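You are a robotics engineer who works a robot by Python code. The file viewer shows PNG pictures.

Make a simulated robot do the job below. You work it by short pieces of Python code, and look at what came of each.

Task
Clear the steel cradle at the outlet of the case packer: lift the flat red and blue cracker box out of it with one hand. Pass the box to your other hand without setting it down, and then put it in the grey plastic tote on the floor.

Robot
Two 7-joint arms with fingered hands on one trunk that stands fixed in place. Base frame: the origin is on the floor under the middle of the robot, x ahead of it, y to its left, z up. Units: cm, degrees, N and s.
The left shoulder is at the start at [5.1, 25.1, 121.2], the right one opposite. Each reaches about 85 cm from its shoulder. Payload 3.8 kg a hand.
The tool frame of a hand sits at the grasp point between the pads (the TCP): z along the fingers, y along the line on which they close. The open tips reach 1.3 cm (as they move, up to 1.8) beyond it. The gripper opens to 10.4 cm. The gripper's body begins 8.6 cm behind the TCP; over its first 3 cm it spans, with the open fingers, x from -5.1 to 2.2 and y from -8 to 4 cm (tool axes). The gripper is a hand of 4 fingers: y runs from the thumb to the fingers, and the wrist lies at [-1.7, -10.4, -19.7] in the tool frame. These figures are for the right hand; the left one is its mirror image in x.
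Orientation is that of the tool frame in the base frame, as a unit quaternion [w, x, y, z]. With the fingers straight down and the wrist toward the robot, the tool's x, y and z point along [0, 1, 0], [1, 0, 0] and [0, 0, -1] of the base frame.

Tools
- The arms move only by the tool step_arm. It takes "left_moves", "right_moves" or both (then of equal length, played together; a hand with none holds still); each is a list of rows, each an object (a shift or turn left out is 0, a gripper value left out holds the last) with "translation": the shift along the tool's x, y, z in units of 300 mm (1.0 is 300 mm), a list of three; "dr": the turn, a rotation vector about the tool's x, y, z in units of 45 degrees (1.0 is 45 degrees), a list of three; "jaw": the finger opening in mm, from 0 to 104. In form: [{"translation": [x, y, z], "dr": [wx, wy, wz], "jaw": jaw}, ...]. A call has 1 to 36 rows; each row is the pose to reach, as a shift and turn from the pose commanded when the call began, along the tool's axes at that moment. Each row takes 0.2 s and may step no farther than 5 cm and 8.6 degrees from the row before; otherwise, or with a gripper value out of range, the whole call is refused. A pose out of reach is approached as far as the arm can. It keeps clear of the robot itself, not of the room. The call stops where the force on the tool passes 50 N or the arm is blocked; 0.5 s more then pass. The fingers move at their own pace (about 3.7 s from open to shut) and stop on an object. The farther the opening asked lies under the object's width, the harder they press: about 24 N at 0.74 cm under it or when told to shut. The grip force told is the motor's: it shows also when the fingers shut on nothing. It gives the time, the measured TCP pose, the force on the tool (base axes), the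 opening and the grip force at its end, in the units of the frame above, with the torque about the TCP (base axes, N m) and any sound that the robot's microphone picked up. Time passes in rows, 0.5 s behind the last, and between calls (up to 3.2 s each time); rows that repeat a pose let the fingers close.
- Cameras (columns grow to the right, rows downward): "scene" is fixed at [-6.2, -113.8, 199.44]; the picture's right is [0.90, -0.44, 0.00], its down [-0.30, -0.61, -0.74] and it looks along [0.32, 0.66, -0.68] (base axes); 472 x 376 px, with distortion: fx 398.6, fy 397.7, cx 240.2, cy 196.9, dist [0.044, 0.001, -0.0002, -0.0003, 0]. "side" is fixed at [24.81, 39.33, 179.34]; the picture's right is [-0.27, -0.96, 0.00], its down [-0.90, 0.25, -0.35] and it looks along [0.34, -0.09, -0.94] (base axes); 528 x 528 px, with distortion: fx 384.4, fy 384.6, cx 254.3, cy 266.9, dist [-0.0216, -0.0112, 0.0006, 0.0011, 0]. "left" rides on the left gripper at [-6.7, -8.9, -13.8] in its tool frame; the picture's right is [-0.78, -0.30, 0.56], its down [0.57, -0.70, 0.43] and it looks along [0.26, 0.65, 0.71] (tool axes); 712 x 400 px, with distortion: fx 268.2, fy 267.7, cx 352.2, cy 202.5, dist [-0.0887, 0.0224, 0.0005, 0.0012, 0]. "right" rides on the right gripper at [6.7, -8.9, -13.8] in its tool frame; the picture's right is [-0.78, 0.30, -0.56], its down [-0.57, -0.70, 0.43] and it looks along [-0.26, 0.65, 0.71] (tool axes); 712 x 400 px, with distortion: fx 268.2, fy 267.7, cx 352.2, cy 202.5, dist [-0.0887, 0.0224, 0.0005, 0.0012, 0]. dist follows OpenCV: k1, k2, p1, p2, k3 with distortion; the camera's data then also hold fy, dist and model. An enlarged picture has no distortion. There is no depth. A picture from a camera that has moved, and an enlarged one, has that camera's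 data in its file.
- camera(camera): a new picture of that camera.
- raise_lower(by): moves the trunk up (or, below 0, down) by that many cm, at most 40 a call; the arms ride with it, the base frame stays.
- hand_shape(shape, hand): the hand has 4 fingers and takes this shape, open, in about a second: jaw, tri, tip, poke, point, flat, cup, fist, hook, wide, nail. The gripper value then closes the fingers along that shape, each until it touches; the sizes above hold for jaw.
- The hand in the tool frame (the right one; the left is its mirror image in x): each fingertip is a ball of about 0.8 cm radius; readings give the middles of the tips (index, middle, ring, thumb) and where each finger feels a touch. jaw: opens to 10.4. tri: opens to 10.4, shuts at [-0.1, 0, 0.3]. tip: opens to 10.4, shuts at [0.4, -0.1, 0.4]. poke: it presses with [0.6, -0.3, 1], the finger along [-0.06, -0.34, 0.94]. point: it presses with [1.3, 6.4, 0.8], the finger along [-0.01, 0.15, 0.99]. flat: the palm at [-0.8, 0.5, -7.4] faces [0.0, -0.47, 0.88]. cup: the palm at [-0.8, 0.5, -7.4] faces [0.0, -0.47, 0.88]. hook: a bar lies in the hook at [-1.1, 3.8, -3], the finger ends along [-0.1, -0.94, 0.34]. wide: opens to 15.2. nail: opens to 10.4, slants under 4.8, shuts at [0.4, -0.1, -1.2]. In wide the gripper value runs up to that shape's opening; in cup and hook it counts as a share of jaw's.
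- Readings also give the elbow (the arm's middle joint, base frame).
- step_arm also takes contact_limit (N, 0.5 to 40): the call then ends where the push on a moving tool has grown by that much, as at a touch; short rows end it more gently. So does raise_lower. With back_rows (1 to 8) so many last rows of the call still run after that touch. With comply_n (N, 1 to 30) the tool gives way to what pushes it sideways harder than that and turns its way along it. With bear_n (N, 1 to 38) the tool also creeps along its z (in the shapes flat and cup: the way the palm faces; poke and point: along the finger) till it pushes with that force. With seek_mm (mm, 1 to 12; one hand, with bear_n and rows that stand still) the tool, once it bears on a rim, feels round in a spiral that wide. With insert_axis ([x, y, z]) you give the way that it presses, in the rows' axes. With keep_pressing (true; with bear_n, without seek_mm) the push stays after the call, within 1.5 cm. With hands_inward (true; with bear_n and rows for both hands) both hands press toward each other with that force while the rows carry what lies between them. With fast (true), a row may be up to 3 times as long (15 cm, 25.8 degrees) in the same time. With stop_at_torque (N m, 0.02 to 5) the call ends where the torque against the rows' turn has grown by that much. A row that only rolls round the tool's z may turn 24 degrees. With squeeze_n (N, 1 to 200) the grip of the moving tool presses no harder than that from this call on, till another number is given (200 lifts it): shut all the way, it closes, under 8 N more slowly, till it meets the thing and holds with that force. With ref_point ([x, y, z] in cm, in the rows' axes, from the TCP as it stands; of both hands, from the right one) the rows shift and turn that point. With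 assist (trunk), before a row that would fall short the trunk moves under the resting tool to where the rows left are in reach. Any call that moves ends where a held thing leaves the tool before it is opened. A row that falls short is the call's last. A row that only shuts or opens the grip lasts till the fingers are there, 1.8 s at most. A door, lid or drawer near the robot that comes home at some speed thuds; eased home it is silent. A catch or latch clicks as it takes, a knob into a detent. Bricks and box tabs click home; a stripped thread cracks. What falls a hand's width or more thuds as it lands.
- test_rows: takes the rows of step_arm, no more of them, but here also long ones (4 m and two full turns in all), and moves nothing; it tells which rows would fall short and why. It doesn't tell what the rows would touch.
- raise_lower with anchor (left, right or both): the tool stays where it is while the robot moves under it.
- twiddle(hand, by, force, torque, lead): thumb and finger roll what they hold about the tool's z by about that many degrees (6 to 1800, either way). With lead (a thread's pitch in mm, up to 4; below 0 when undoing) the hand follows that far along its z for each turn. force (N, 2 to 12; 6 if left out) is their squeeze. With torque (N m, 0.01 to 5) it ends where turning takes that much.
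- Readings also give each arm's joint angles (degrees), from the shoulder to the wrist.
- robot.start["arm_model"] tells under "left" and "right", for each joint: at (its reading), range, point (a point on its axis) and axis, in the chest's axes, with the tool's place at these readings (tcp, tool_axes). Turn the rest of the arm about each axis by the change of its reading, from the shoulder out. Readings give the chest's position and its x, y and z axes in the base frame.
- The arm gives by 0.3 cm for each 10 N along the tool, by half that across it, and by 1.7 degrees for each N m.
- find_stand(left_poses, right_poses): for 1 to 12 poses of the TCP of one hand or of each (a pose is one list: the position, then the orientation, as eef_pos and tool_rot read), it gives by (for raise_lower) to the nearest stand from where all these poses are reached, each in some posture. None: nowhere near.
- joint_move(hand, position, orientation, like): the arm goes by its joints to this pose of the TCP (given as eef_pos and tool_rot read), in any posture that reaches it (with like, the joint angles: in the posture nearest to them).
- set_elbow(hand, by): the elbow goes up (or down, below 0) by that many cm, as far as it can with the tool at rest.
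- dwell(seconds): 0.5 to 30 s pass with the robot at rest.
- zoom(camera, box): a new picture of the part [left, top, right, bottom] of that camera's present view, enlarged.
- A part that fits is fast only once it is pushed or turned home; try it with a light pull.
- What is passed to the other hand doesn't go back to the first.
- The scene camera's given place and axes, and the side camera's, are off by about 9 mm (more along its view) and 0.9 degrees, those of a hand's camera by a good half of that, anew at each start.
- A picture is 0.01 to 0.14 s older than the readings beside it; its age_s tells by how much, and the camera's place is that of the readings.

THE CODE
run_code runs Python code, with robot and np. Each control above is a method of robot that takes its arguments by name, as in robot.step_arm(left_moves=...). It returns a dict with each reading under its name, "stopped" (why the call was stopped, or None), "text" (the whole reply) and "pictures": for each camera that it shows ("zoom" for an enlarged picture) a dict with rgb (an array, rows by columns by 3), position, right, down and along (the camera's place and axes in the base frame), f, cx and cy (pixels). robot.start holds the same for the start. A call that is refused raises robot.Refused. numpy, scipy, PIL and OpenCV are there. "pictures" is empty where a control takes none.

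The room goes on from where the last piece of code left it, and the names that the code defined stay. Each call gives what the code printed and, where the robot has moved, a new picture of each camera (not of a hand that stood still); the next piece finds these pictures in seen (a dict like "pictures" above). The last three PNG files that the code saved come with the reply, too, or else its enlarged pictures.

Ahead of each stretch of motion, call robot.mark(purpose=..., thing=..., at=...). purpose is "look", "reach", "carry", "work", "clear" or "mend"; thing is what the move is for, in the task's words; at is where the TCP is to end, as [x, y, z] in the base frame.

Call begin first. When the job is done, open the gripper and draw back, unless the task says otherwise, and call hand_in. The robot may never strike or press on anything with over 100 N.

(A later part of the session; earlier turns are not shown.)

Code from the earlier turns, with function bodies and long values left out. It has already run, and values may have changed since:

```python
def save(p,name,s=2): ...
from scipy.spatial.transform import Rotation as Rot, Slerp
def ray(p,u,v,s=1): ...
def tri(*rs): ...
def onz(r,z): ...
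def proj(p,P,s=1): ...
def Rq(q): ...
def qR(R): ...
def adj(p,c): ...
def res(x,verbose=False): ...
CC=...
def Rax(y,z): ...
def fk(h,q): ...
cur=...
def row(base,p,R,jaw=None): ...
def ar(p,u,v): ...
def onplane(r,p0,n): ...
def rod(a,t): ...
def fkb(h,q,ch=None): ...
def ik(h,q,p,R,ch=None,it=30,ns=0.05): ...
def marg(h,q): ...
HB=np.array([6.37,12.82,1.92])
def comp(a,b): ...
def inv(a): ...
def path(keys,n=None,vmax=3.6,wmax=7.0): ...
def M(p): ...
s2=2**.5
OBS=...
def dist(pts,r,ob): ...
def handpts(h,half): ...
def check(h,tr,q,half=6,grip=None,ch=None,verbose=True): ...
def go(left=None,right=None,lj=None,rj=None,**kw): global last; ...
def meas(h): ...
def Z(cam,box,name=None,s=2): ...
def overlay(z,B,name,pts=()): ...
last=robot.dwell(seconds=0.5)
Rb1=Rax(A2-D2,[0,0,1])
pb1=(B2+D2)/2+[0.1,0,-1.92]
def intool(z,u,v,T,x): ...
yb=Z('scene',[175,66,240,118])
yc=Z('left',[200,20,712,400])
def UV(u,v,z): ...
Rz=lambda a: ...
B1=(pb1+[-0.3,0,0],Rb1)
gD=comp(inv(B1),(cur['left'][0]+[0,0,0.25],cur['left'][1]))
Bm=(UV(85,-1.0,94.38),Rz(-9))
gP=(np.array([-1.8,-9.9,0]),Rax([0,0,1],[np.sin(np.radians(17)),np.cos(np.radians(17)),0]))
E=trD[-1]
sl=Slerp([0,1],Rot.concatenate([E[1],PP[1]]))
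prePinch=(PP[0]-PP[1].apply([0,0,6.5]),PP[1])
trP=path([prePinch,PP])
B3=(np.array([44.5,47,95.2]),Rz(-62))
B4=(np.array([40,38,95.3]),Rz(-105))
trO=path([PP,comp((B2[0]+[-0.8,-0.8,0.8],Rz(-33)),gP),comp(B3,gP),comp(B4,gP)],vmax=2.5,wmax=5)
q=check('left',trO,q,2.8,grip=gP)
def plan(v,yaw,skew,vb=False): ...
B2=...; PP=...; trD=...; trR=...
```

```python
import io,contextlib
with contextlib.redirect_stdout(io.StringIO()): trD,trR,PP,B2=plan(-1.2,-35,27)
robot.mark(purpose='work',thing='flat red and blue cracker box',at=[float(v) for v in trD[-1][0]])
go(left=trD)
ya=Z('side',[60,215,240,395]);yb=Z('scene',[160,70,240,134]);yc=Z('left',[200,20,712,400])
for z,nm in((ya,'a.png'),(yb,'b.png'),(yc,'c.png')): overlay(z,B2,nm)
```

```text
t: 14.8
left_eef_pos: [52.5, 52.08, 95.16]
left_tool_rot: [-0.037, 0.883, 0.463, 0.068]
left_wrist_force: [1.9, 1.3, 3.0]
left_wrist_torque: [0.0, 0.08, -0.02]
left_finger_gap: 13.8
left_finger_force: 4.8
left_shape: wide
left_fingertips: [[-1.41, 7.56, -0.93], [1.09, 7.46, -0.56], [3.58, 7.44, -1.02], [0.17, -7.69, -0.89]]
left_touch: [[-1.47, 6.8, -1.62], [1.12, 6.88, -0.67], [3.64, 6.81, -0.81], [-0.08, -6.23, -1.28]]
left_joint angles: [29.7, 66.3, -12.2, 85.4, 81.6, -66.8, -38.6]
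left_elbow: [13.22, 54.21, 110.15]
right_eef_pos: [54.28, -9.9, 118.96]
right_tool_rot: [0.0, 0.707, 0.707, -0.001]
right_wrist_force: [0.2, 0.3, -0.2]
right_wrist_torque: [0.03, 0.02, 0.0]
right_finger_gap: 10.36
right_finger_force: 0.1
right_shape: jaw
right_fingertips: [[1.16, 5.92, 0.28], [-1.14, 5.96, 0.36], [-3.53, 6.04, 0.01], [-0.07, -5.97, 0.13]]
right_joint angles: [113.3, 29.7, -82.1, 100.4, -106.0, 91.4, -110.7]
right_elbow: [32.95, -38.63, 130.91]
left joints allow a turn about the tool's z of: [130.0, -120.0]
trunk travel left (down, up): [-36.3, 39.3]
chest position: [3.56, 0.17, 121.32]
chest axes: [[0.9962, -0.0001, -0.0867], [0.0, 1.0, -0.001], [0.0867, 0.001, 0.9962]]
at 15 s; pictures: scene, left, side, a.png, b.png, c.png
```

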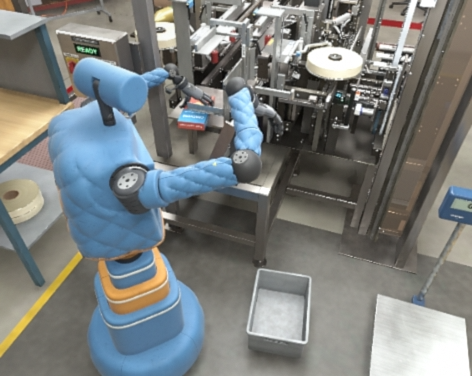

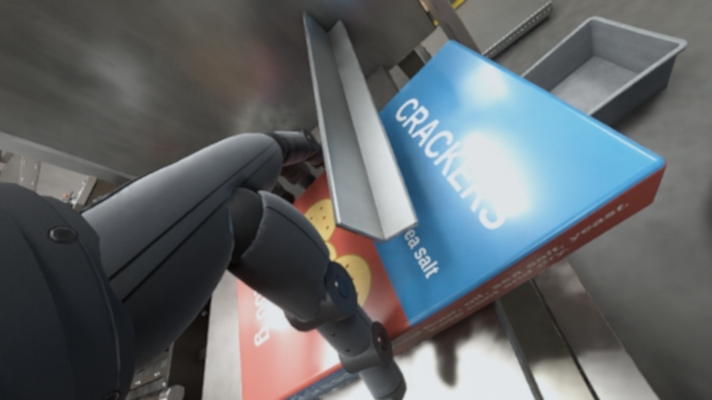

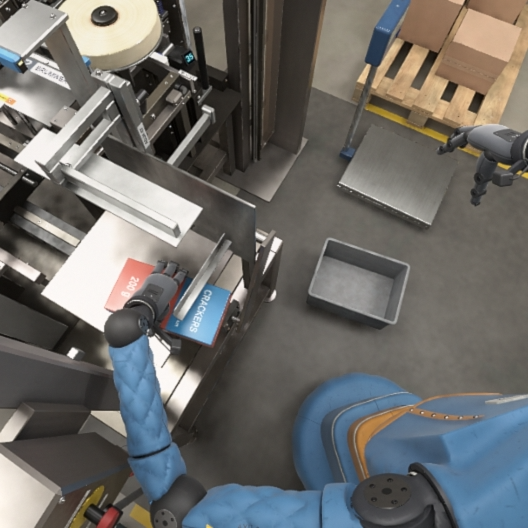

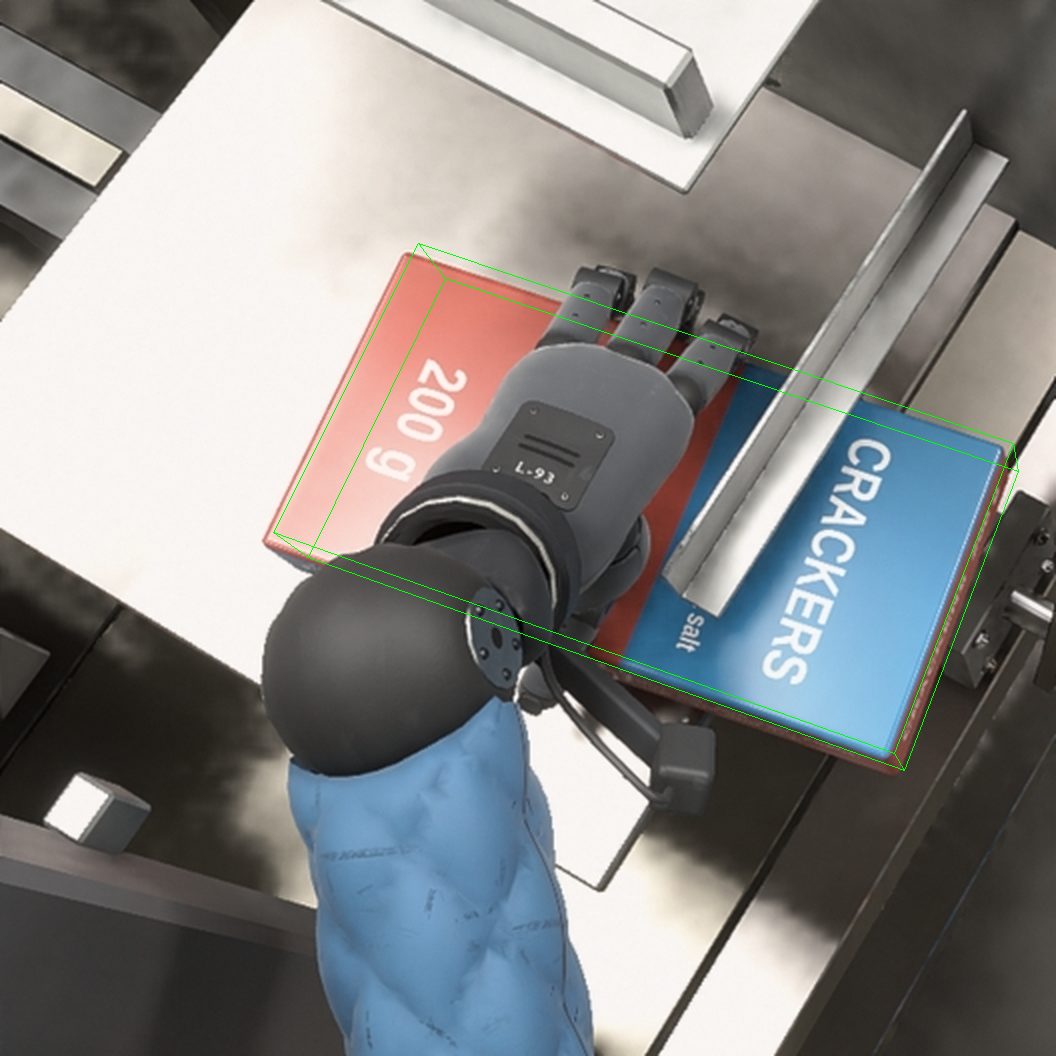

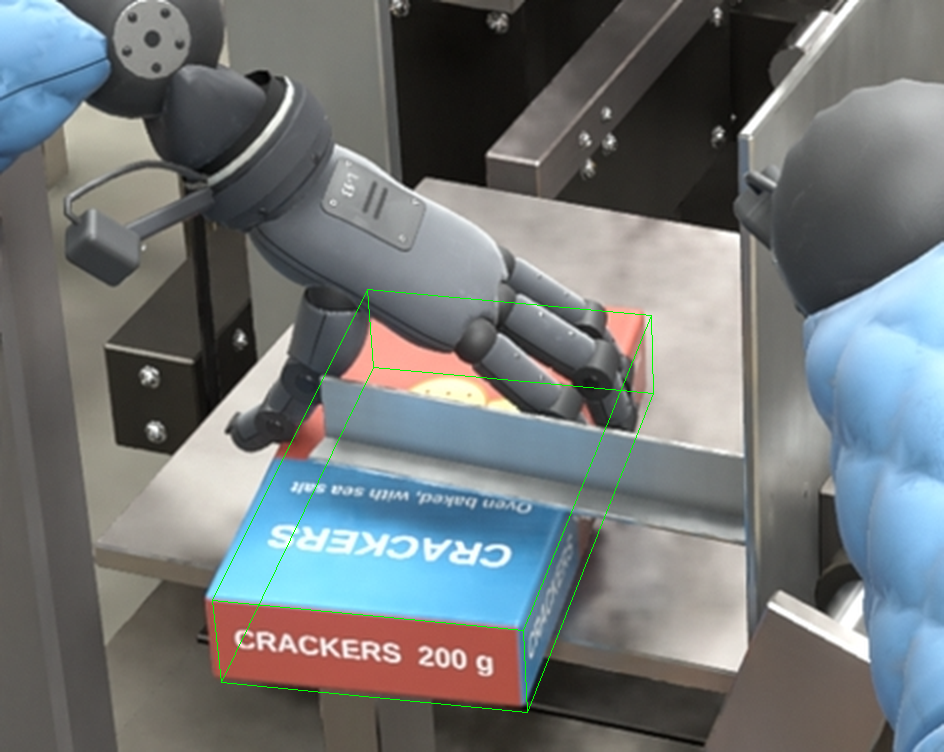

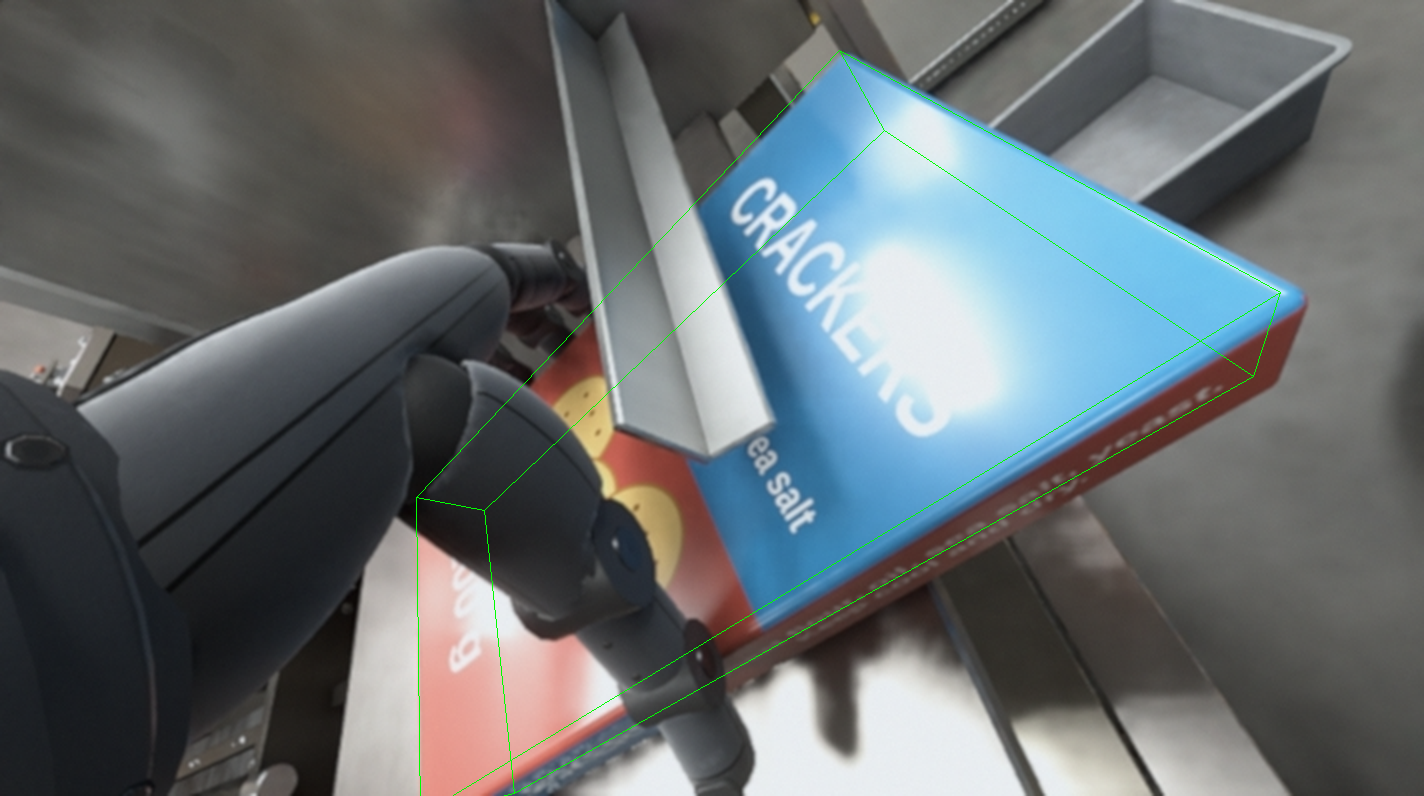

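```python
A3,B3_,C3,D3=[onz(ar(ya,*a),96.3) for a in((263,541),(405,251),(1005,448),(888,759))]
print(A3,B3_,C3,D3)
B2=((A3+B3_+C3+D3)/4-[0,0,1.87],Rax(A3+B3_-C3-D3,[0,0,1]));print(B2[0],M(B2[0]),B2[1].as_euler('xyz',degrees=True))
w1=Z('scene',[0,0,200,330],'a.png',3)
```

```text
[54.75 65.72 96.3 ] [65.22 58.55 96.3 ] [50.62 37.34 96.3 ] [40.13 44.55 96.3 ]
[52.68 51.54 94.43] [73.69 -0.81 94.43] [  0.     0.   -34.59]
at 15 s; pictures: a.png
```

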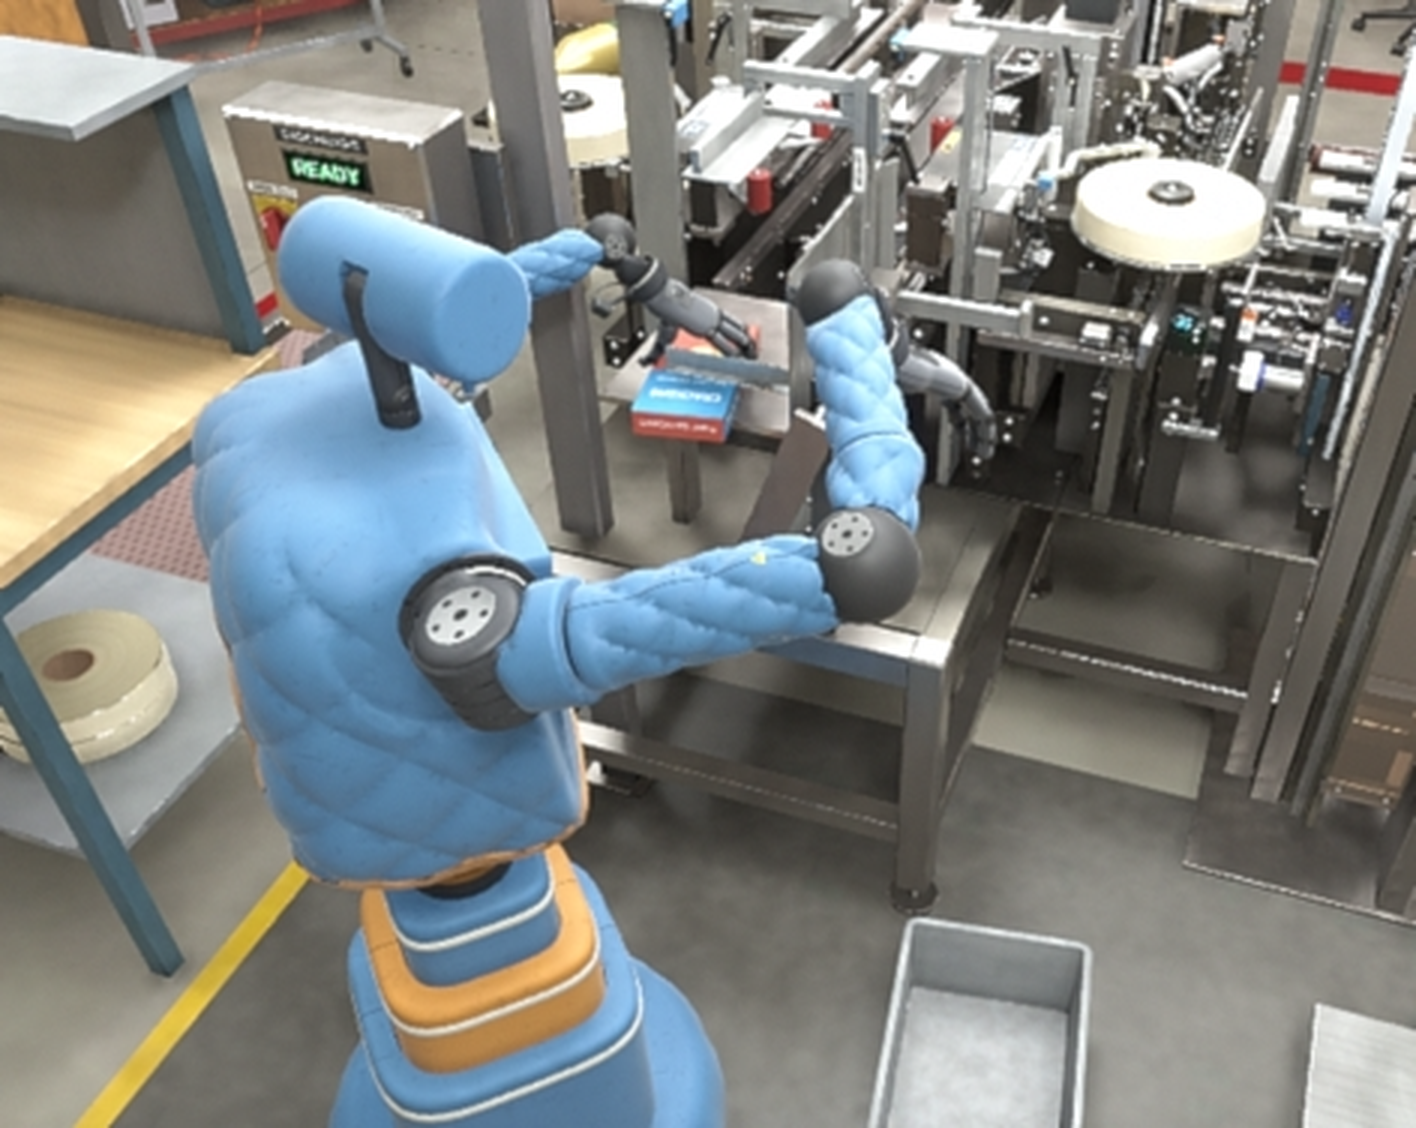

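```python
leg=onz(ar(w1,168,977),0);print('leg',leg)
for z in(85,90,95): print(z,proj(adj(w1,CC['scene']),leg+[0,0,z],3),onz(ar(w1,2,582),z),onz(ar(w1,277,352),z))
sk=np.radians(27)
gP=(np.array([-2.2,-9.9,0]),Rax([0,0,1],[np.sin(sk),np.cos(sk),0]))
PP=comp(B2,gP);E=cur['left']
sl=Slerp([0,1],Rot.concatenate([E[1],PP[1]]))
prePinch=(PP[0]-PP[1].apply([0,0,6.5]),PP[1]);print(M(prePinch[0]),PP[0])
trR=path([E,(E[0]+[0.3,0.2,4],E[1]),(E[0]+[-0.5,-1.2,9],sl(0.10)),(UV(64,0.5,103.5),sl(0.42)),(UV(56.5,2.5,98.5),sl(0.8)),prePinch],vmax=3.2,wmax=6.5)
OBS['box']=([60,-5,92.5],[86,8,96.4])
check('left',trR,last['left_joint angles'],7.5);check('left',trR,last['left_joint angles'],5,verbose=False)
OBS.pop('box')
js=[146]*3+list(np.linspace(140,80,11))+[80]*(len(trR)-14)
go(left=[E]+trR,lj=[146]+js,test=True)
```

```text
leg [-47.96  58.37   0.  ]
85 [-47.36 591.93] [-42.22  57.89  85.  ] [ -0.44 102.85  85.  ]
90 [-64.52 561.26] [-40.64  50.34  90.  ] [-0.69 93.32 90.  ]
95 [-82.38 529.35] [-39.05  42.79  95.  ] [-0.94 83.8  95.  ]
[57.33  1.43 94.43] [45.25 44.64 94.43]
0 [52.7 52.1 95.4] [ 32.  65. -13.  84.  81. -68. -40.] 0.001 [ 14.  54. 110.]
3 [ 52.5  51.4 102.9] [ 30.  71.  -8.  92.  84. -67. -32.] 0.0 [ 12.  55. 113.]
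6 [ 49.6  48.6 103.7] [-11.  67.  29. 114.  71. -50. -17.] 0.0 [  5.  55. 109.]
9 [ 45.3  45.8 103.5] [-20.  44.  38. 131.  52. -44. -12.] 0.0 [ -2.  49. 100.]
12 [ 41.5  43.6 102.3] [-27.  22.  36. 139.  41. -26. -18.] 0.0 [-8. 39. 95.]
15 [38.5 42.  99.6] [-34.  10.  25. 134.  37.   6. -27.] 0.0 [-13.  32.  95.]
18 [38.5 41.6 96.5] [-30.   7.  15. 120.  32.  34. -27.] 0.0 [-11.  30.  93.]
21 [39.5 41.5 94.4] [-23.   5.  11. 108.  30.  49. -26.] 0.001 [-7. 29. 91.]
{('hand', 'plate'): (2.6, 0), ('hand', 'rail'): (1.9, 0), ('hand', 'box'): (-0.8, 0), ('fore', 'post'): (4.7, 2), ('fore', 'ctrl'): (2.6, 3), ('fore', 'estop'): (2.7, 4), ('upper', 'estop'): (3.5, 3)}
{('hand', 'plate'): (2.6, 0), ('hand', 'rail'): (1.4, 6), ('hand', 'box'): (-0.8, 0), ('fore', 'post'): (4.7, 2), ('fore', 'ctrl'): (2.6, 3), ('fore', 'estop'): (2.7, 4), ('upper', 'estop'): (3.5, 3)}
every row is in reach
left fingertips at the last pose, as now bent (base frame): [[39.4, 39.8, 102.2], [38.4, 42.2, 102.1], [36.9, 44.2, 102.1], [38.6, 41.2, 86.9]]
at 15 s; pictures: scene, side
```

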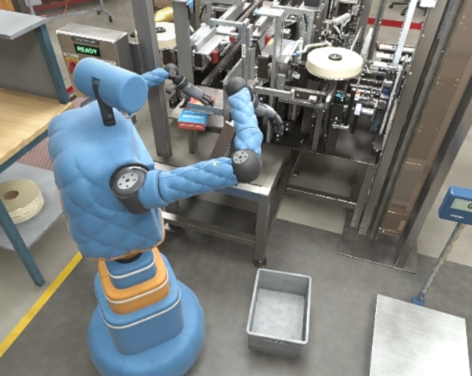

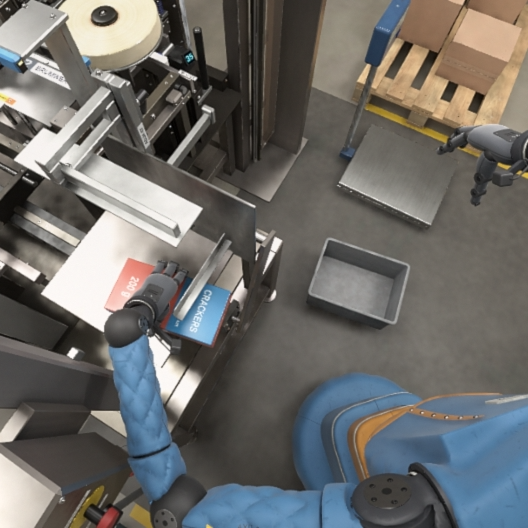

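```python
trR=path([E,(E[0]+[0.3,0.2,4],E[1]),(E[0]+[-0.3,-1.2,9.6],sl(0.10)),(UV(64,0.5,104.5),sl(0.42)),(UV(56,2.5,99.2),sl(0.8)),prePinch],vmax=3.2,wmax=6.5)
def boxd(h,T,half,B):
    hp,hr=handpts(h,half);X=B[1].inv().apply(T[0]+T[1].apply(hp+[0,0,0.8]*(hp[:,2:]>-1))-B[0])
    return (np.linalg.norm(np.maximum(np.abs(X)-HB,0),axis=1)-hr).min()
d=np.array([min(boxd('left',T,h,B2) for h in(4.8,6,7.5)) for T in trR]);print(d)
check('left',trR,last['left_joint angles'],6,verbose=False)
js=[148]*4+list(np.linspace(142,80,11))+[80]*(len(trR)-15)
if d[3:].min()>1.0:
    robot.mark(purpose='reach',thing='flat red and blue cracker box',at=[float(v) for v in PP[0]])
    go(left=[E]+trR,lj=[148]+js)
    ya=Z('side',[90,230,290,430]);yb=Z('scene',[145,80,235,152]);yc=Z('left',[100,0,612,400])
    for z,nm in((ya,'a.png'),(yb,'b.png'),(yc,'c.png')): overlay(z,B2,nm)
```

```text
[-0.8  -0.53  2.1   5.22  5.82  5.3   4.8   4.36  3.98  3.64  3.24  2.72
  2.45  2.67  3.11  3.69  3.85  3.55  3.08  2.92  3.04  2.78]
{('hand', 'plate'): (2.6, 0), ('hand', 'rail'): (1.8, 0), ('fore', 'post'): (4.7, 2), ('fore', 'ctrl'): (2.7, 4), ('fore', 'estop'): (2.7, 4), ('upper', 'estop'): (3.4, 3)}
t: 21.5
left_eef_pos: [39.44, 41.63, 94.54]
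left_tool_rot: [0.361, 0.363, 0.607, 0.607]
left_wrist_force: [0.0, 0.0, -0.3]
left_wrist_torque: [-0.01, 0.02, 0.01]
left_finger_gap: 7.84
left_finger_force: 0.1
left_shape: wide
left_fingertips: [[-1.08, 4.69, 0.33], [1.09, 4.72, 0.42], [3.44, 4.75, 0.01], [-0.01, -4.74, 0.27]]
left_joint angles: [-24.3, 11.4, 6.4, 108.2, 39.3, 52.9, -32.9]
left_elbow: [-7.79, 31.94, 91.99]
right_eef_pos: [54.32, -9.98, 118.96]
right_tool_rot: [0.0, 0.707, 0.707, -0.001]
right_wrist_force: [0.1, 0.8, 0.0]
right_wrist_torque: [0.01, -0.01, 0.0]
right_finger_gap: 10.36
right_finger_force: 0.1
right_shape: jaw
right_fingertips: [[1.16, 5.92, 0.28], [-1.14, 5.96, 0.36], [-3.53, 6.04, 0.01], [-0.07, -5.97, 0.13]]
right_joint angles: [113.3, 29.6, -82.1, 100.1, -106.1, 91.3, -110.9]
right_elbow: [32.91, -38.73, 130.95]
left joints allow a turn about the tool's z of: [140.0, -50.0]
trunk travel left (down, up): [-36.3, 39.3]
chest position: [3.44, 0.04, 121.27]
chest axes: [[0.9963, 0.0, -0.0859], [0.0, 1.0, -0.0003], [0.0859, 0.0003, 0.9963]]
at 21 s; pictures: scene, left, side, a.png, b.png, c.png
```

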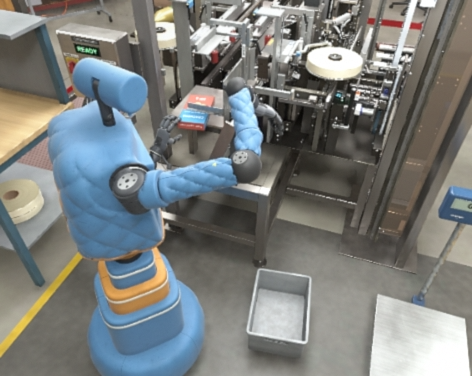

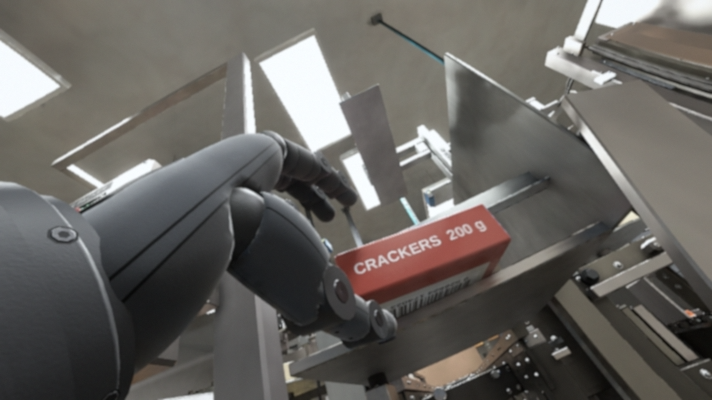

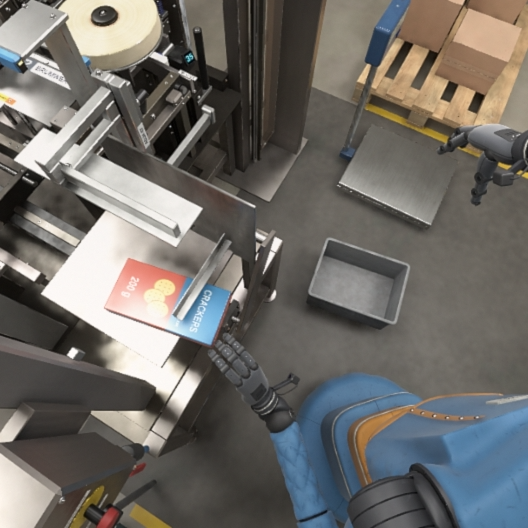

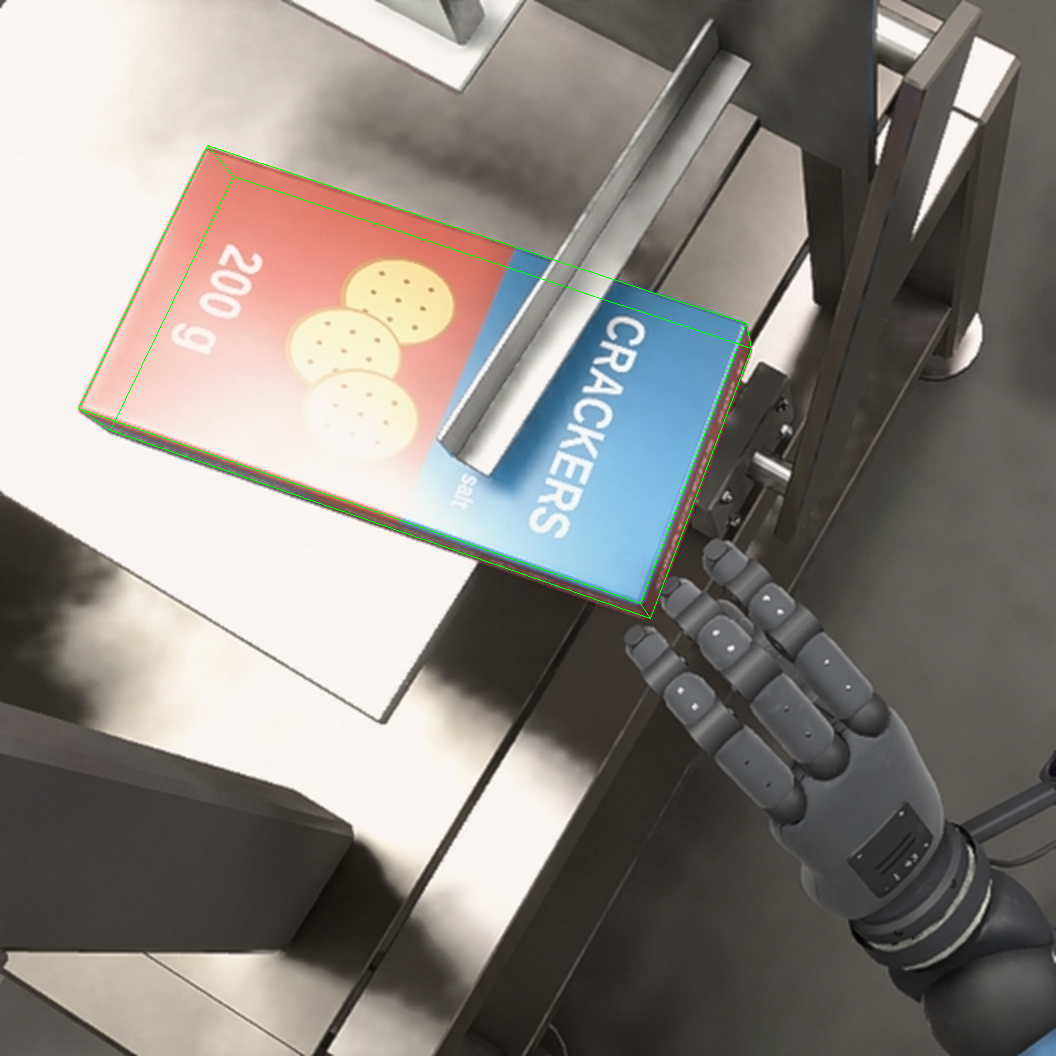

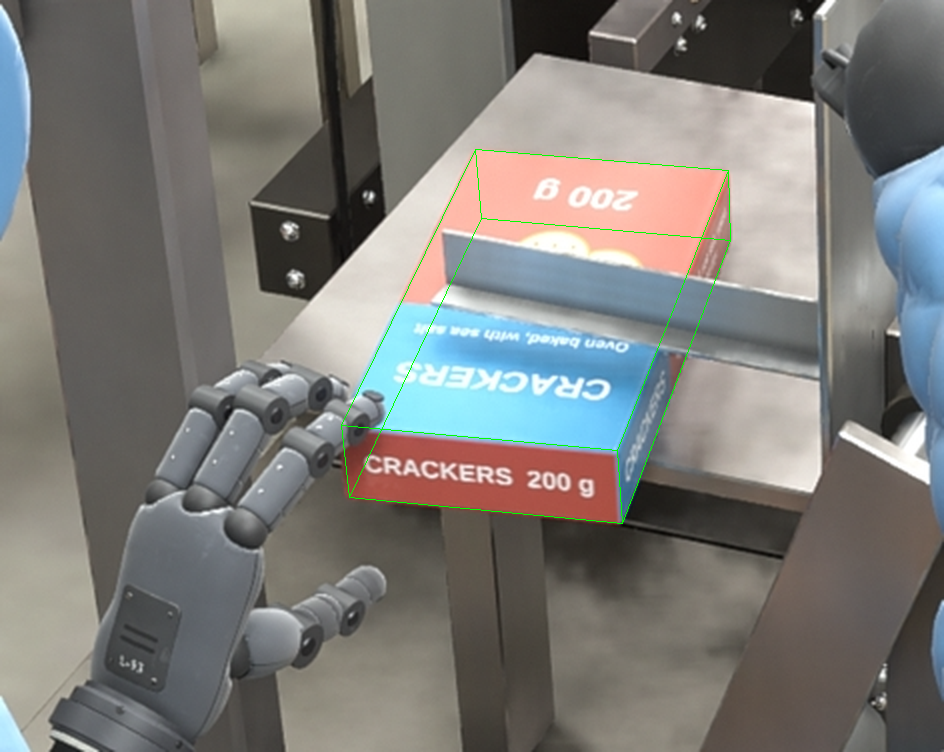

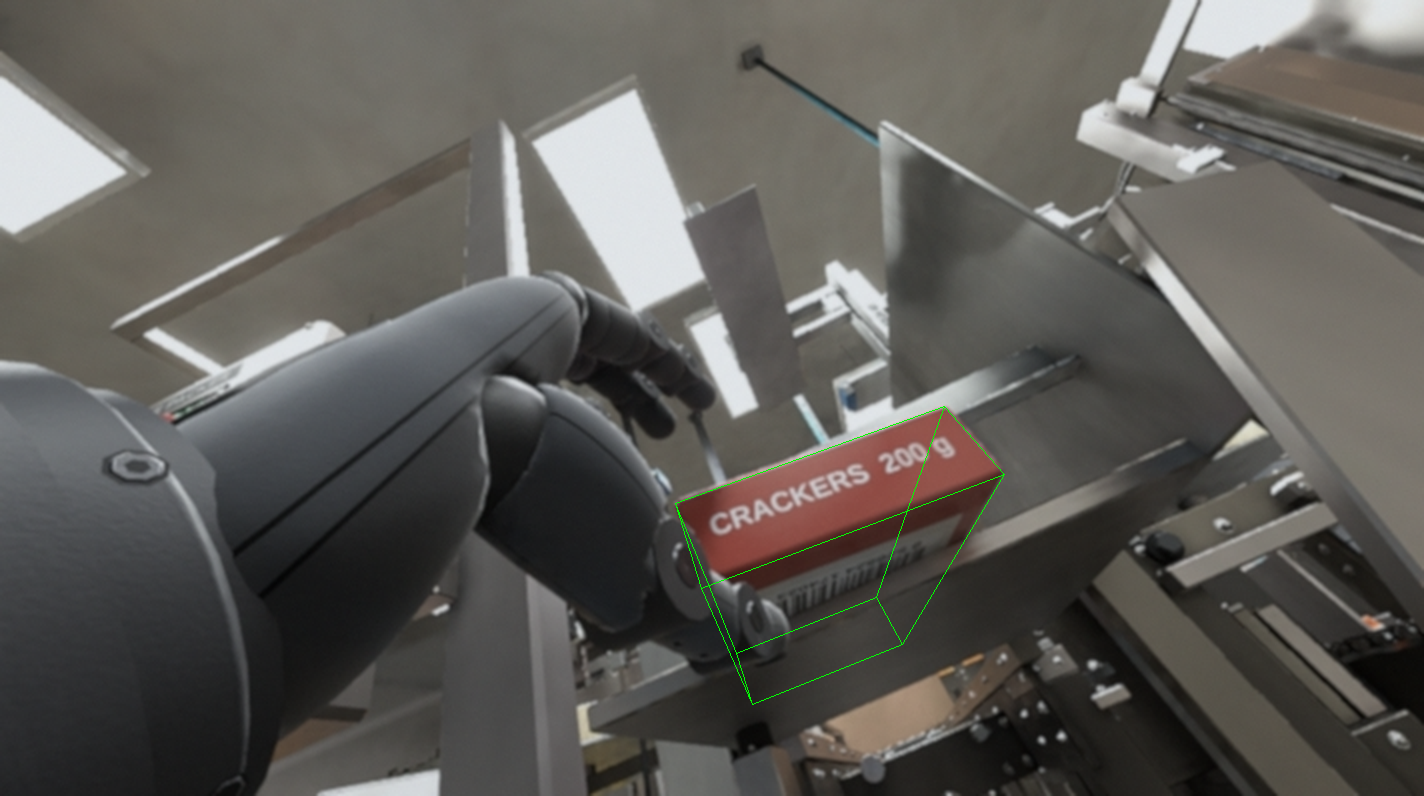

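```python
trP=path([cur['left'],PP],vmax=2.2)
go(left=trP+[PP],lj=list(np.linspace(76,62,len(trP)))+[0],squeeze_n=24)
ya=Z('side',[90,230,290,430]);yb=Z('scene',[155,85,225,141]);yc=Z('left',[100,0,612,400])
for z,nm in((ya,'a.png'),(yb,'b.png'),(yc,'c.png')): overlay(z,B2,nm)
```

```text
t: 25.1
left_eef_pos: [45.16, 44.62, 94.72]
left_tool_rot: [0.36, 0.363, 0.608, 0.608]
left_wrist_force: [0.1, 0.3, 0.8]
left_wrist_torque: [0.02, 0.03, -0.04]
left_finger_gap: 3.23
left_finger_force: 24.4
left_shape: wide
left_fingertips: [[-0.87, 2.43, 0.45], [1.1, 2.43, 0.38], [3.14, 2.44, 0.03], [-0.01, -2.63, 0.28]]
left_touch: [[-0.9, 1.93, 0.3], [1.05, 1.88, 0.39], [3.15, 1.85, -0.05], [0.04, -2.12, 0.3]]
left_joint angles: [-14.0, 14.2, 7.8, 100.2, 40.7, 49.1, -31.5]
left_elbow: [-2.0, 33.6, 90.87]
right_eef_pos: [54.3, -9.97, 118.97]
right_tool_rot: [0.0, 0.707, 0.707, -0.001]
right_wrist_force: [0.1, 0.5, 0.2]
right_wrist_torque: [0.01, -0.02, 0.03]
right_finger_gap: 10.36
right_finger_force: 0.0
right_shape: jaw
right_fingertips: [[1.16, 5.92, 0.28], [-1.14, 5.96, 0.36], [-3.53, 6.04, 0.01], [-0.07, -5.97, 0.13]]
right_joint angles: [113.3, 29.6, -82.1, 100.1, -106.1, 91.3, -110.9]
right_elbow: [32.91, -38.73, 130.95]
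left joints allow a turn about the tool's z of: [270.0, -50.0]
trunk travel left (down, up): [-36.3, 39.3]
chest position: [3.45, 0.04, 121.27]
chest axes: [[0.9963, 0.0, -0.086], [0.0, 1.0, -0.0003], [0.086, 0.0003, 0.9963]]
at 25 s; pictures: scene, left, side, a.png, b.png, c.png
```

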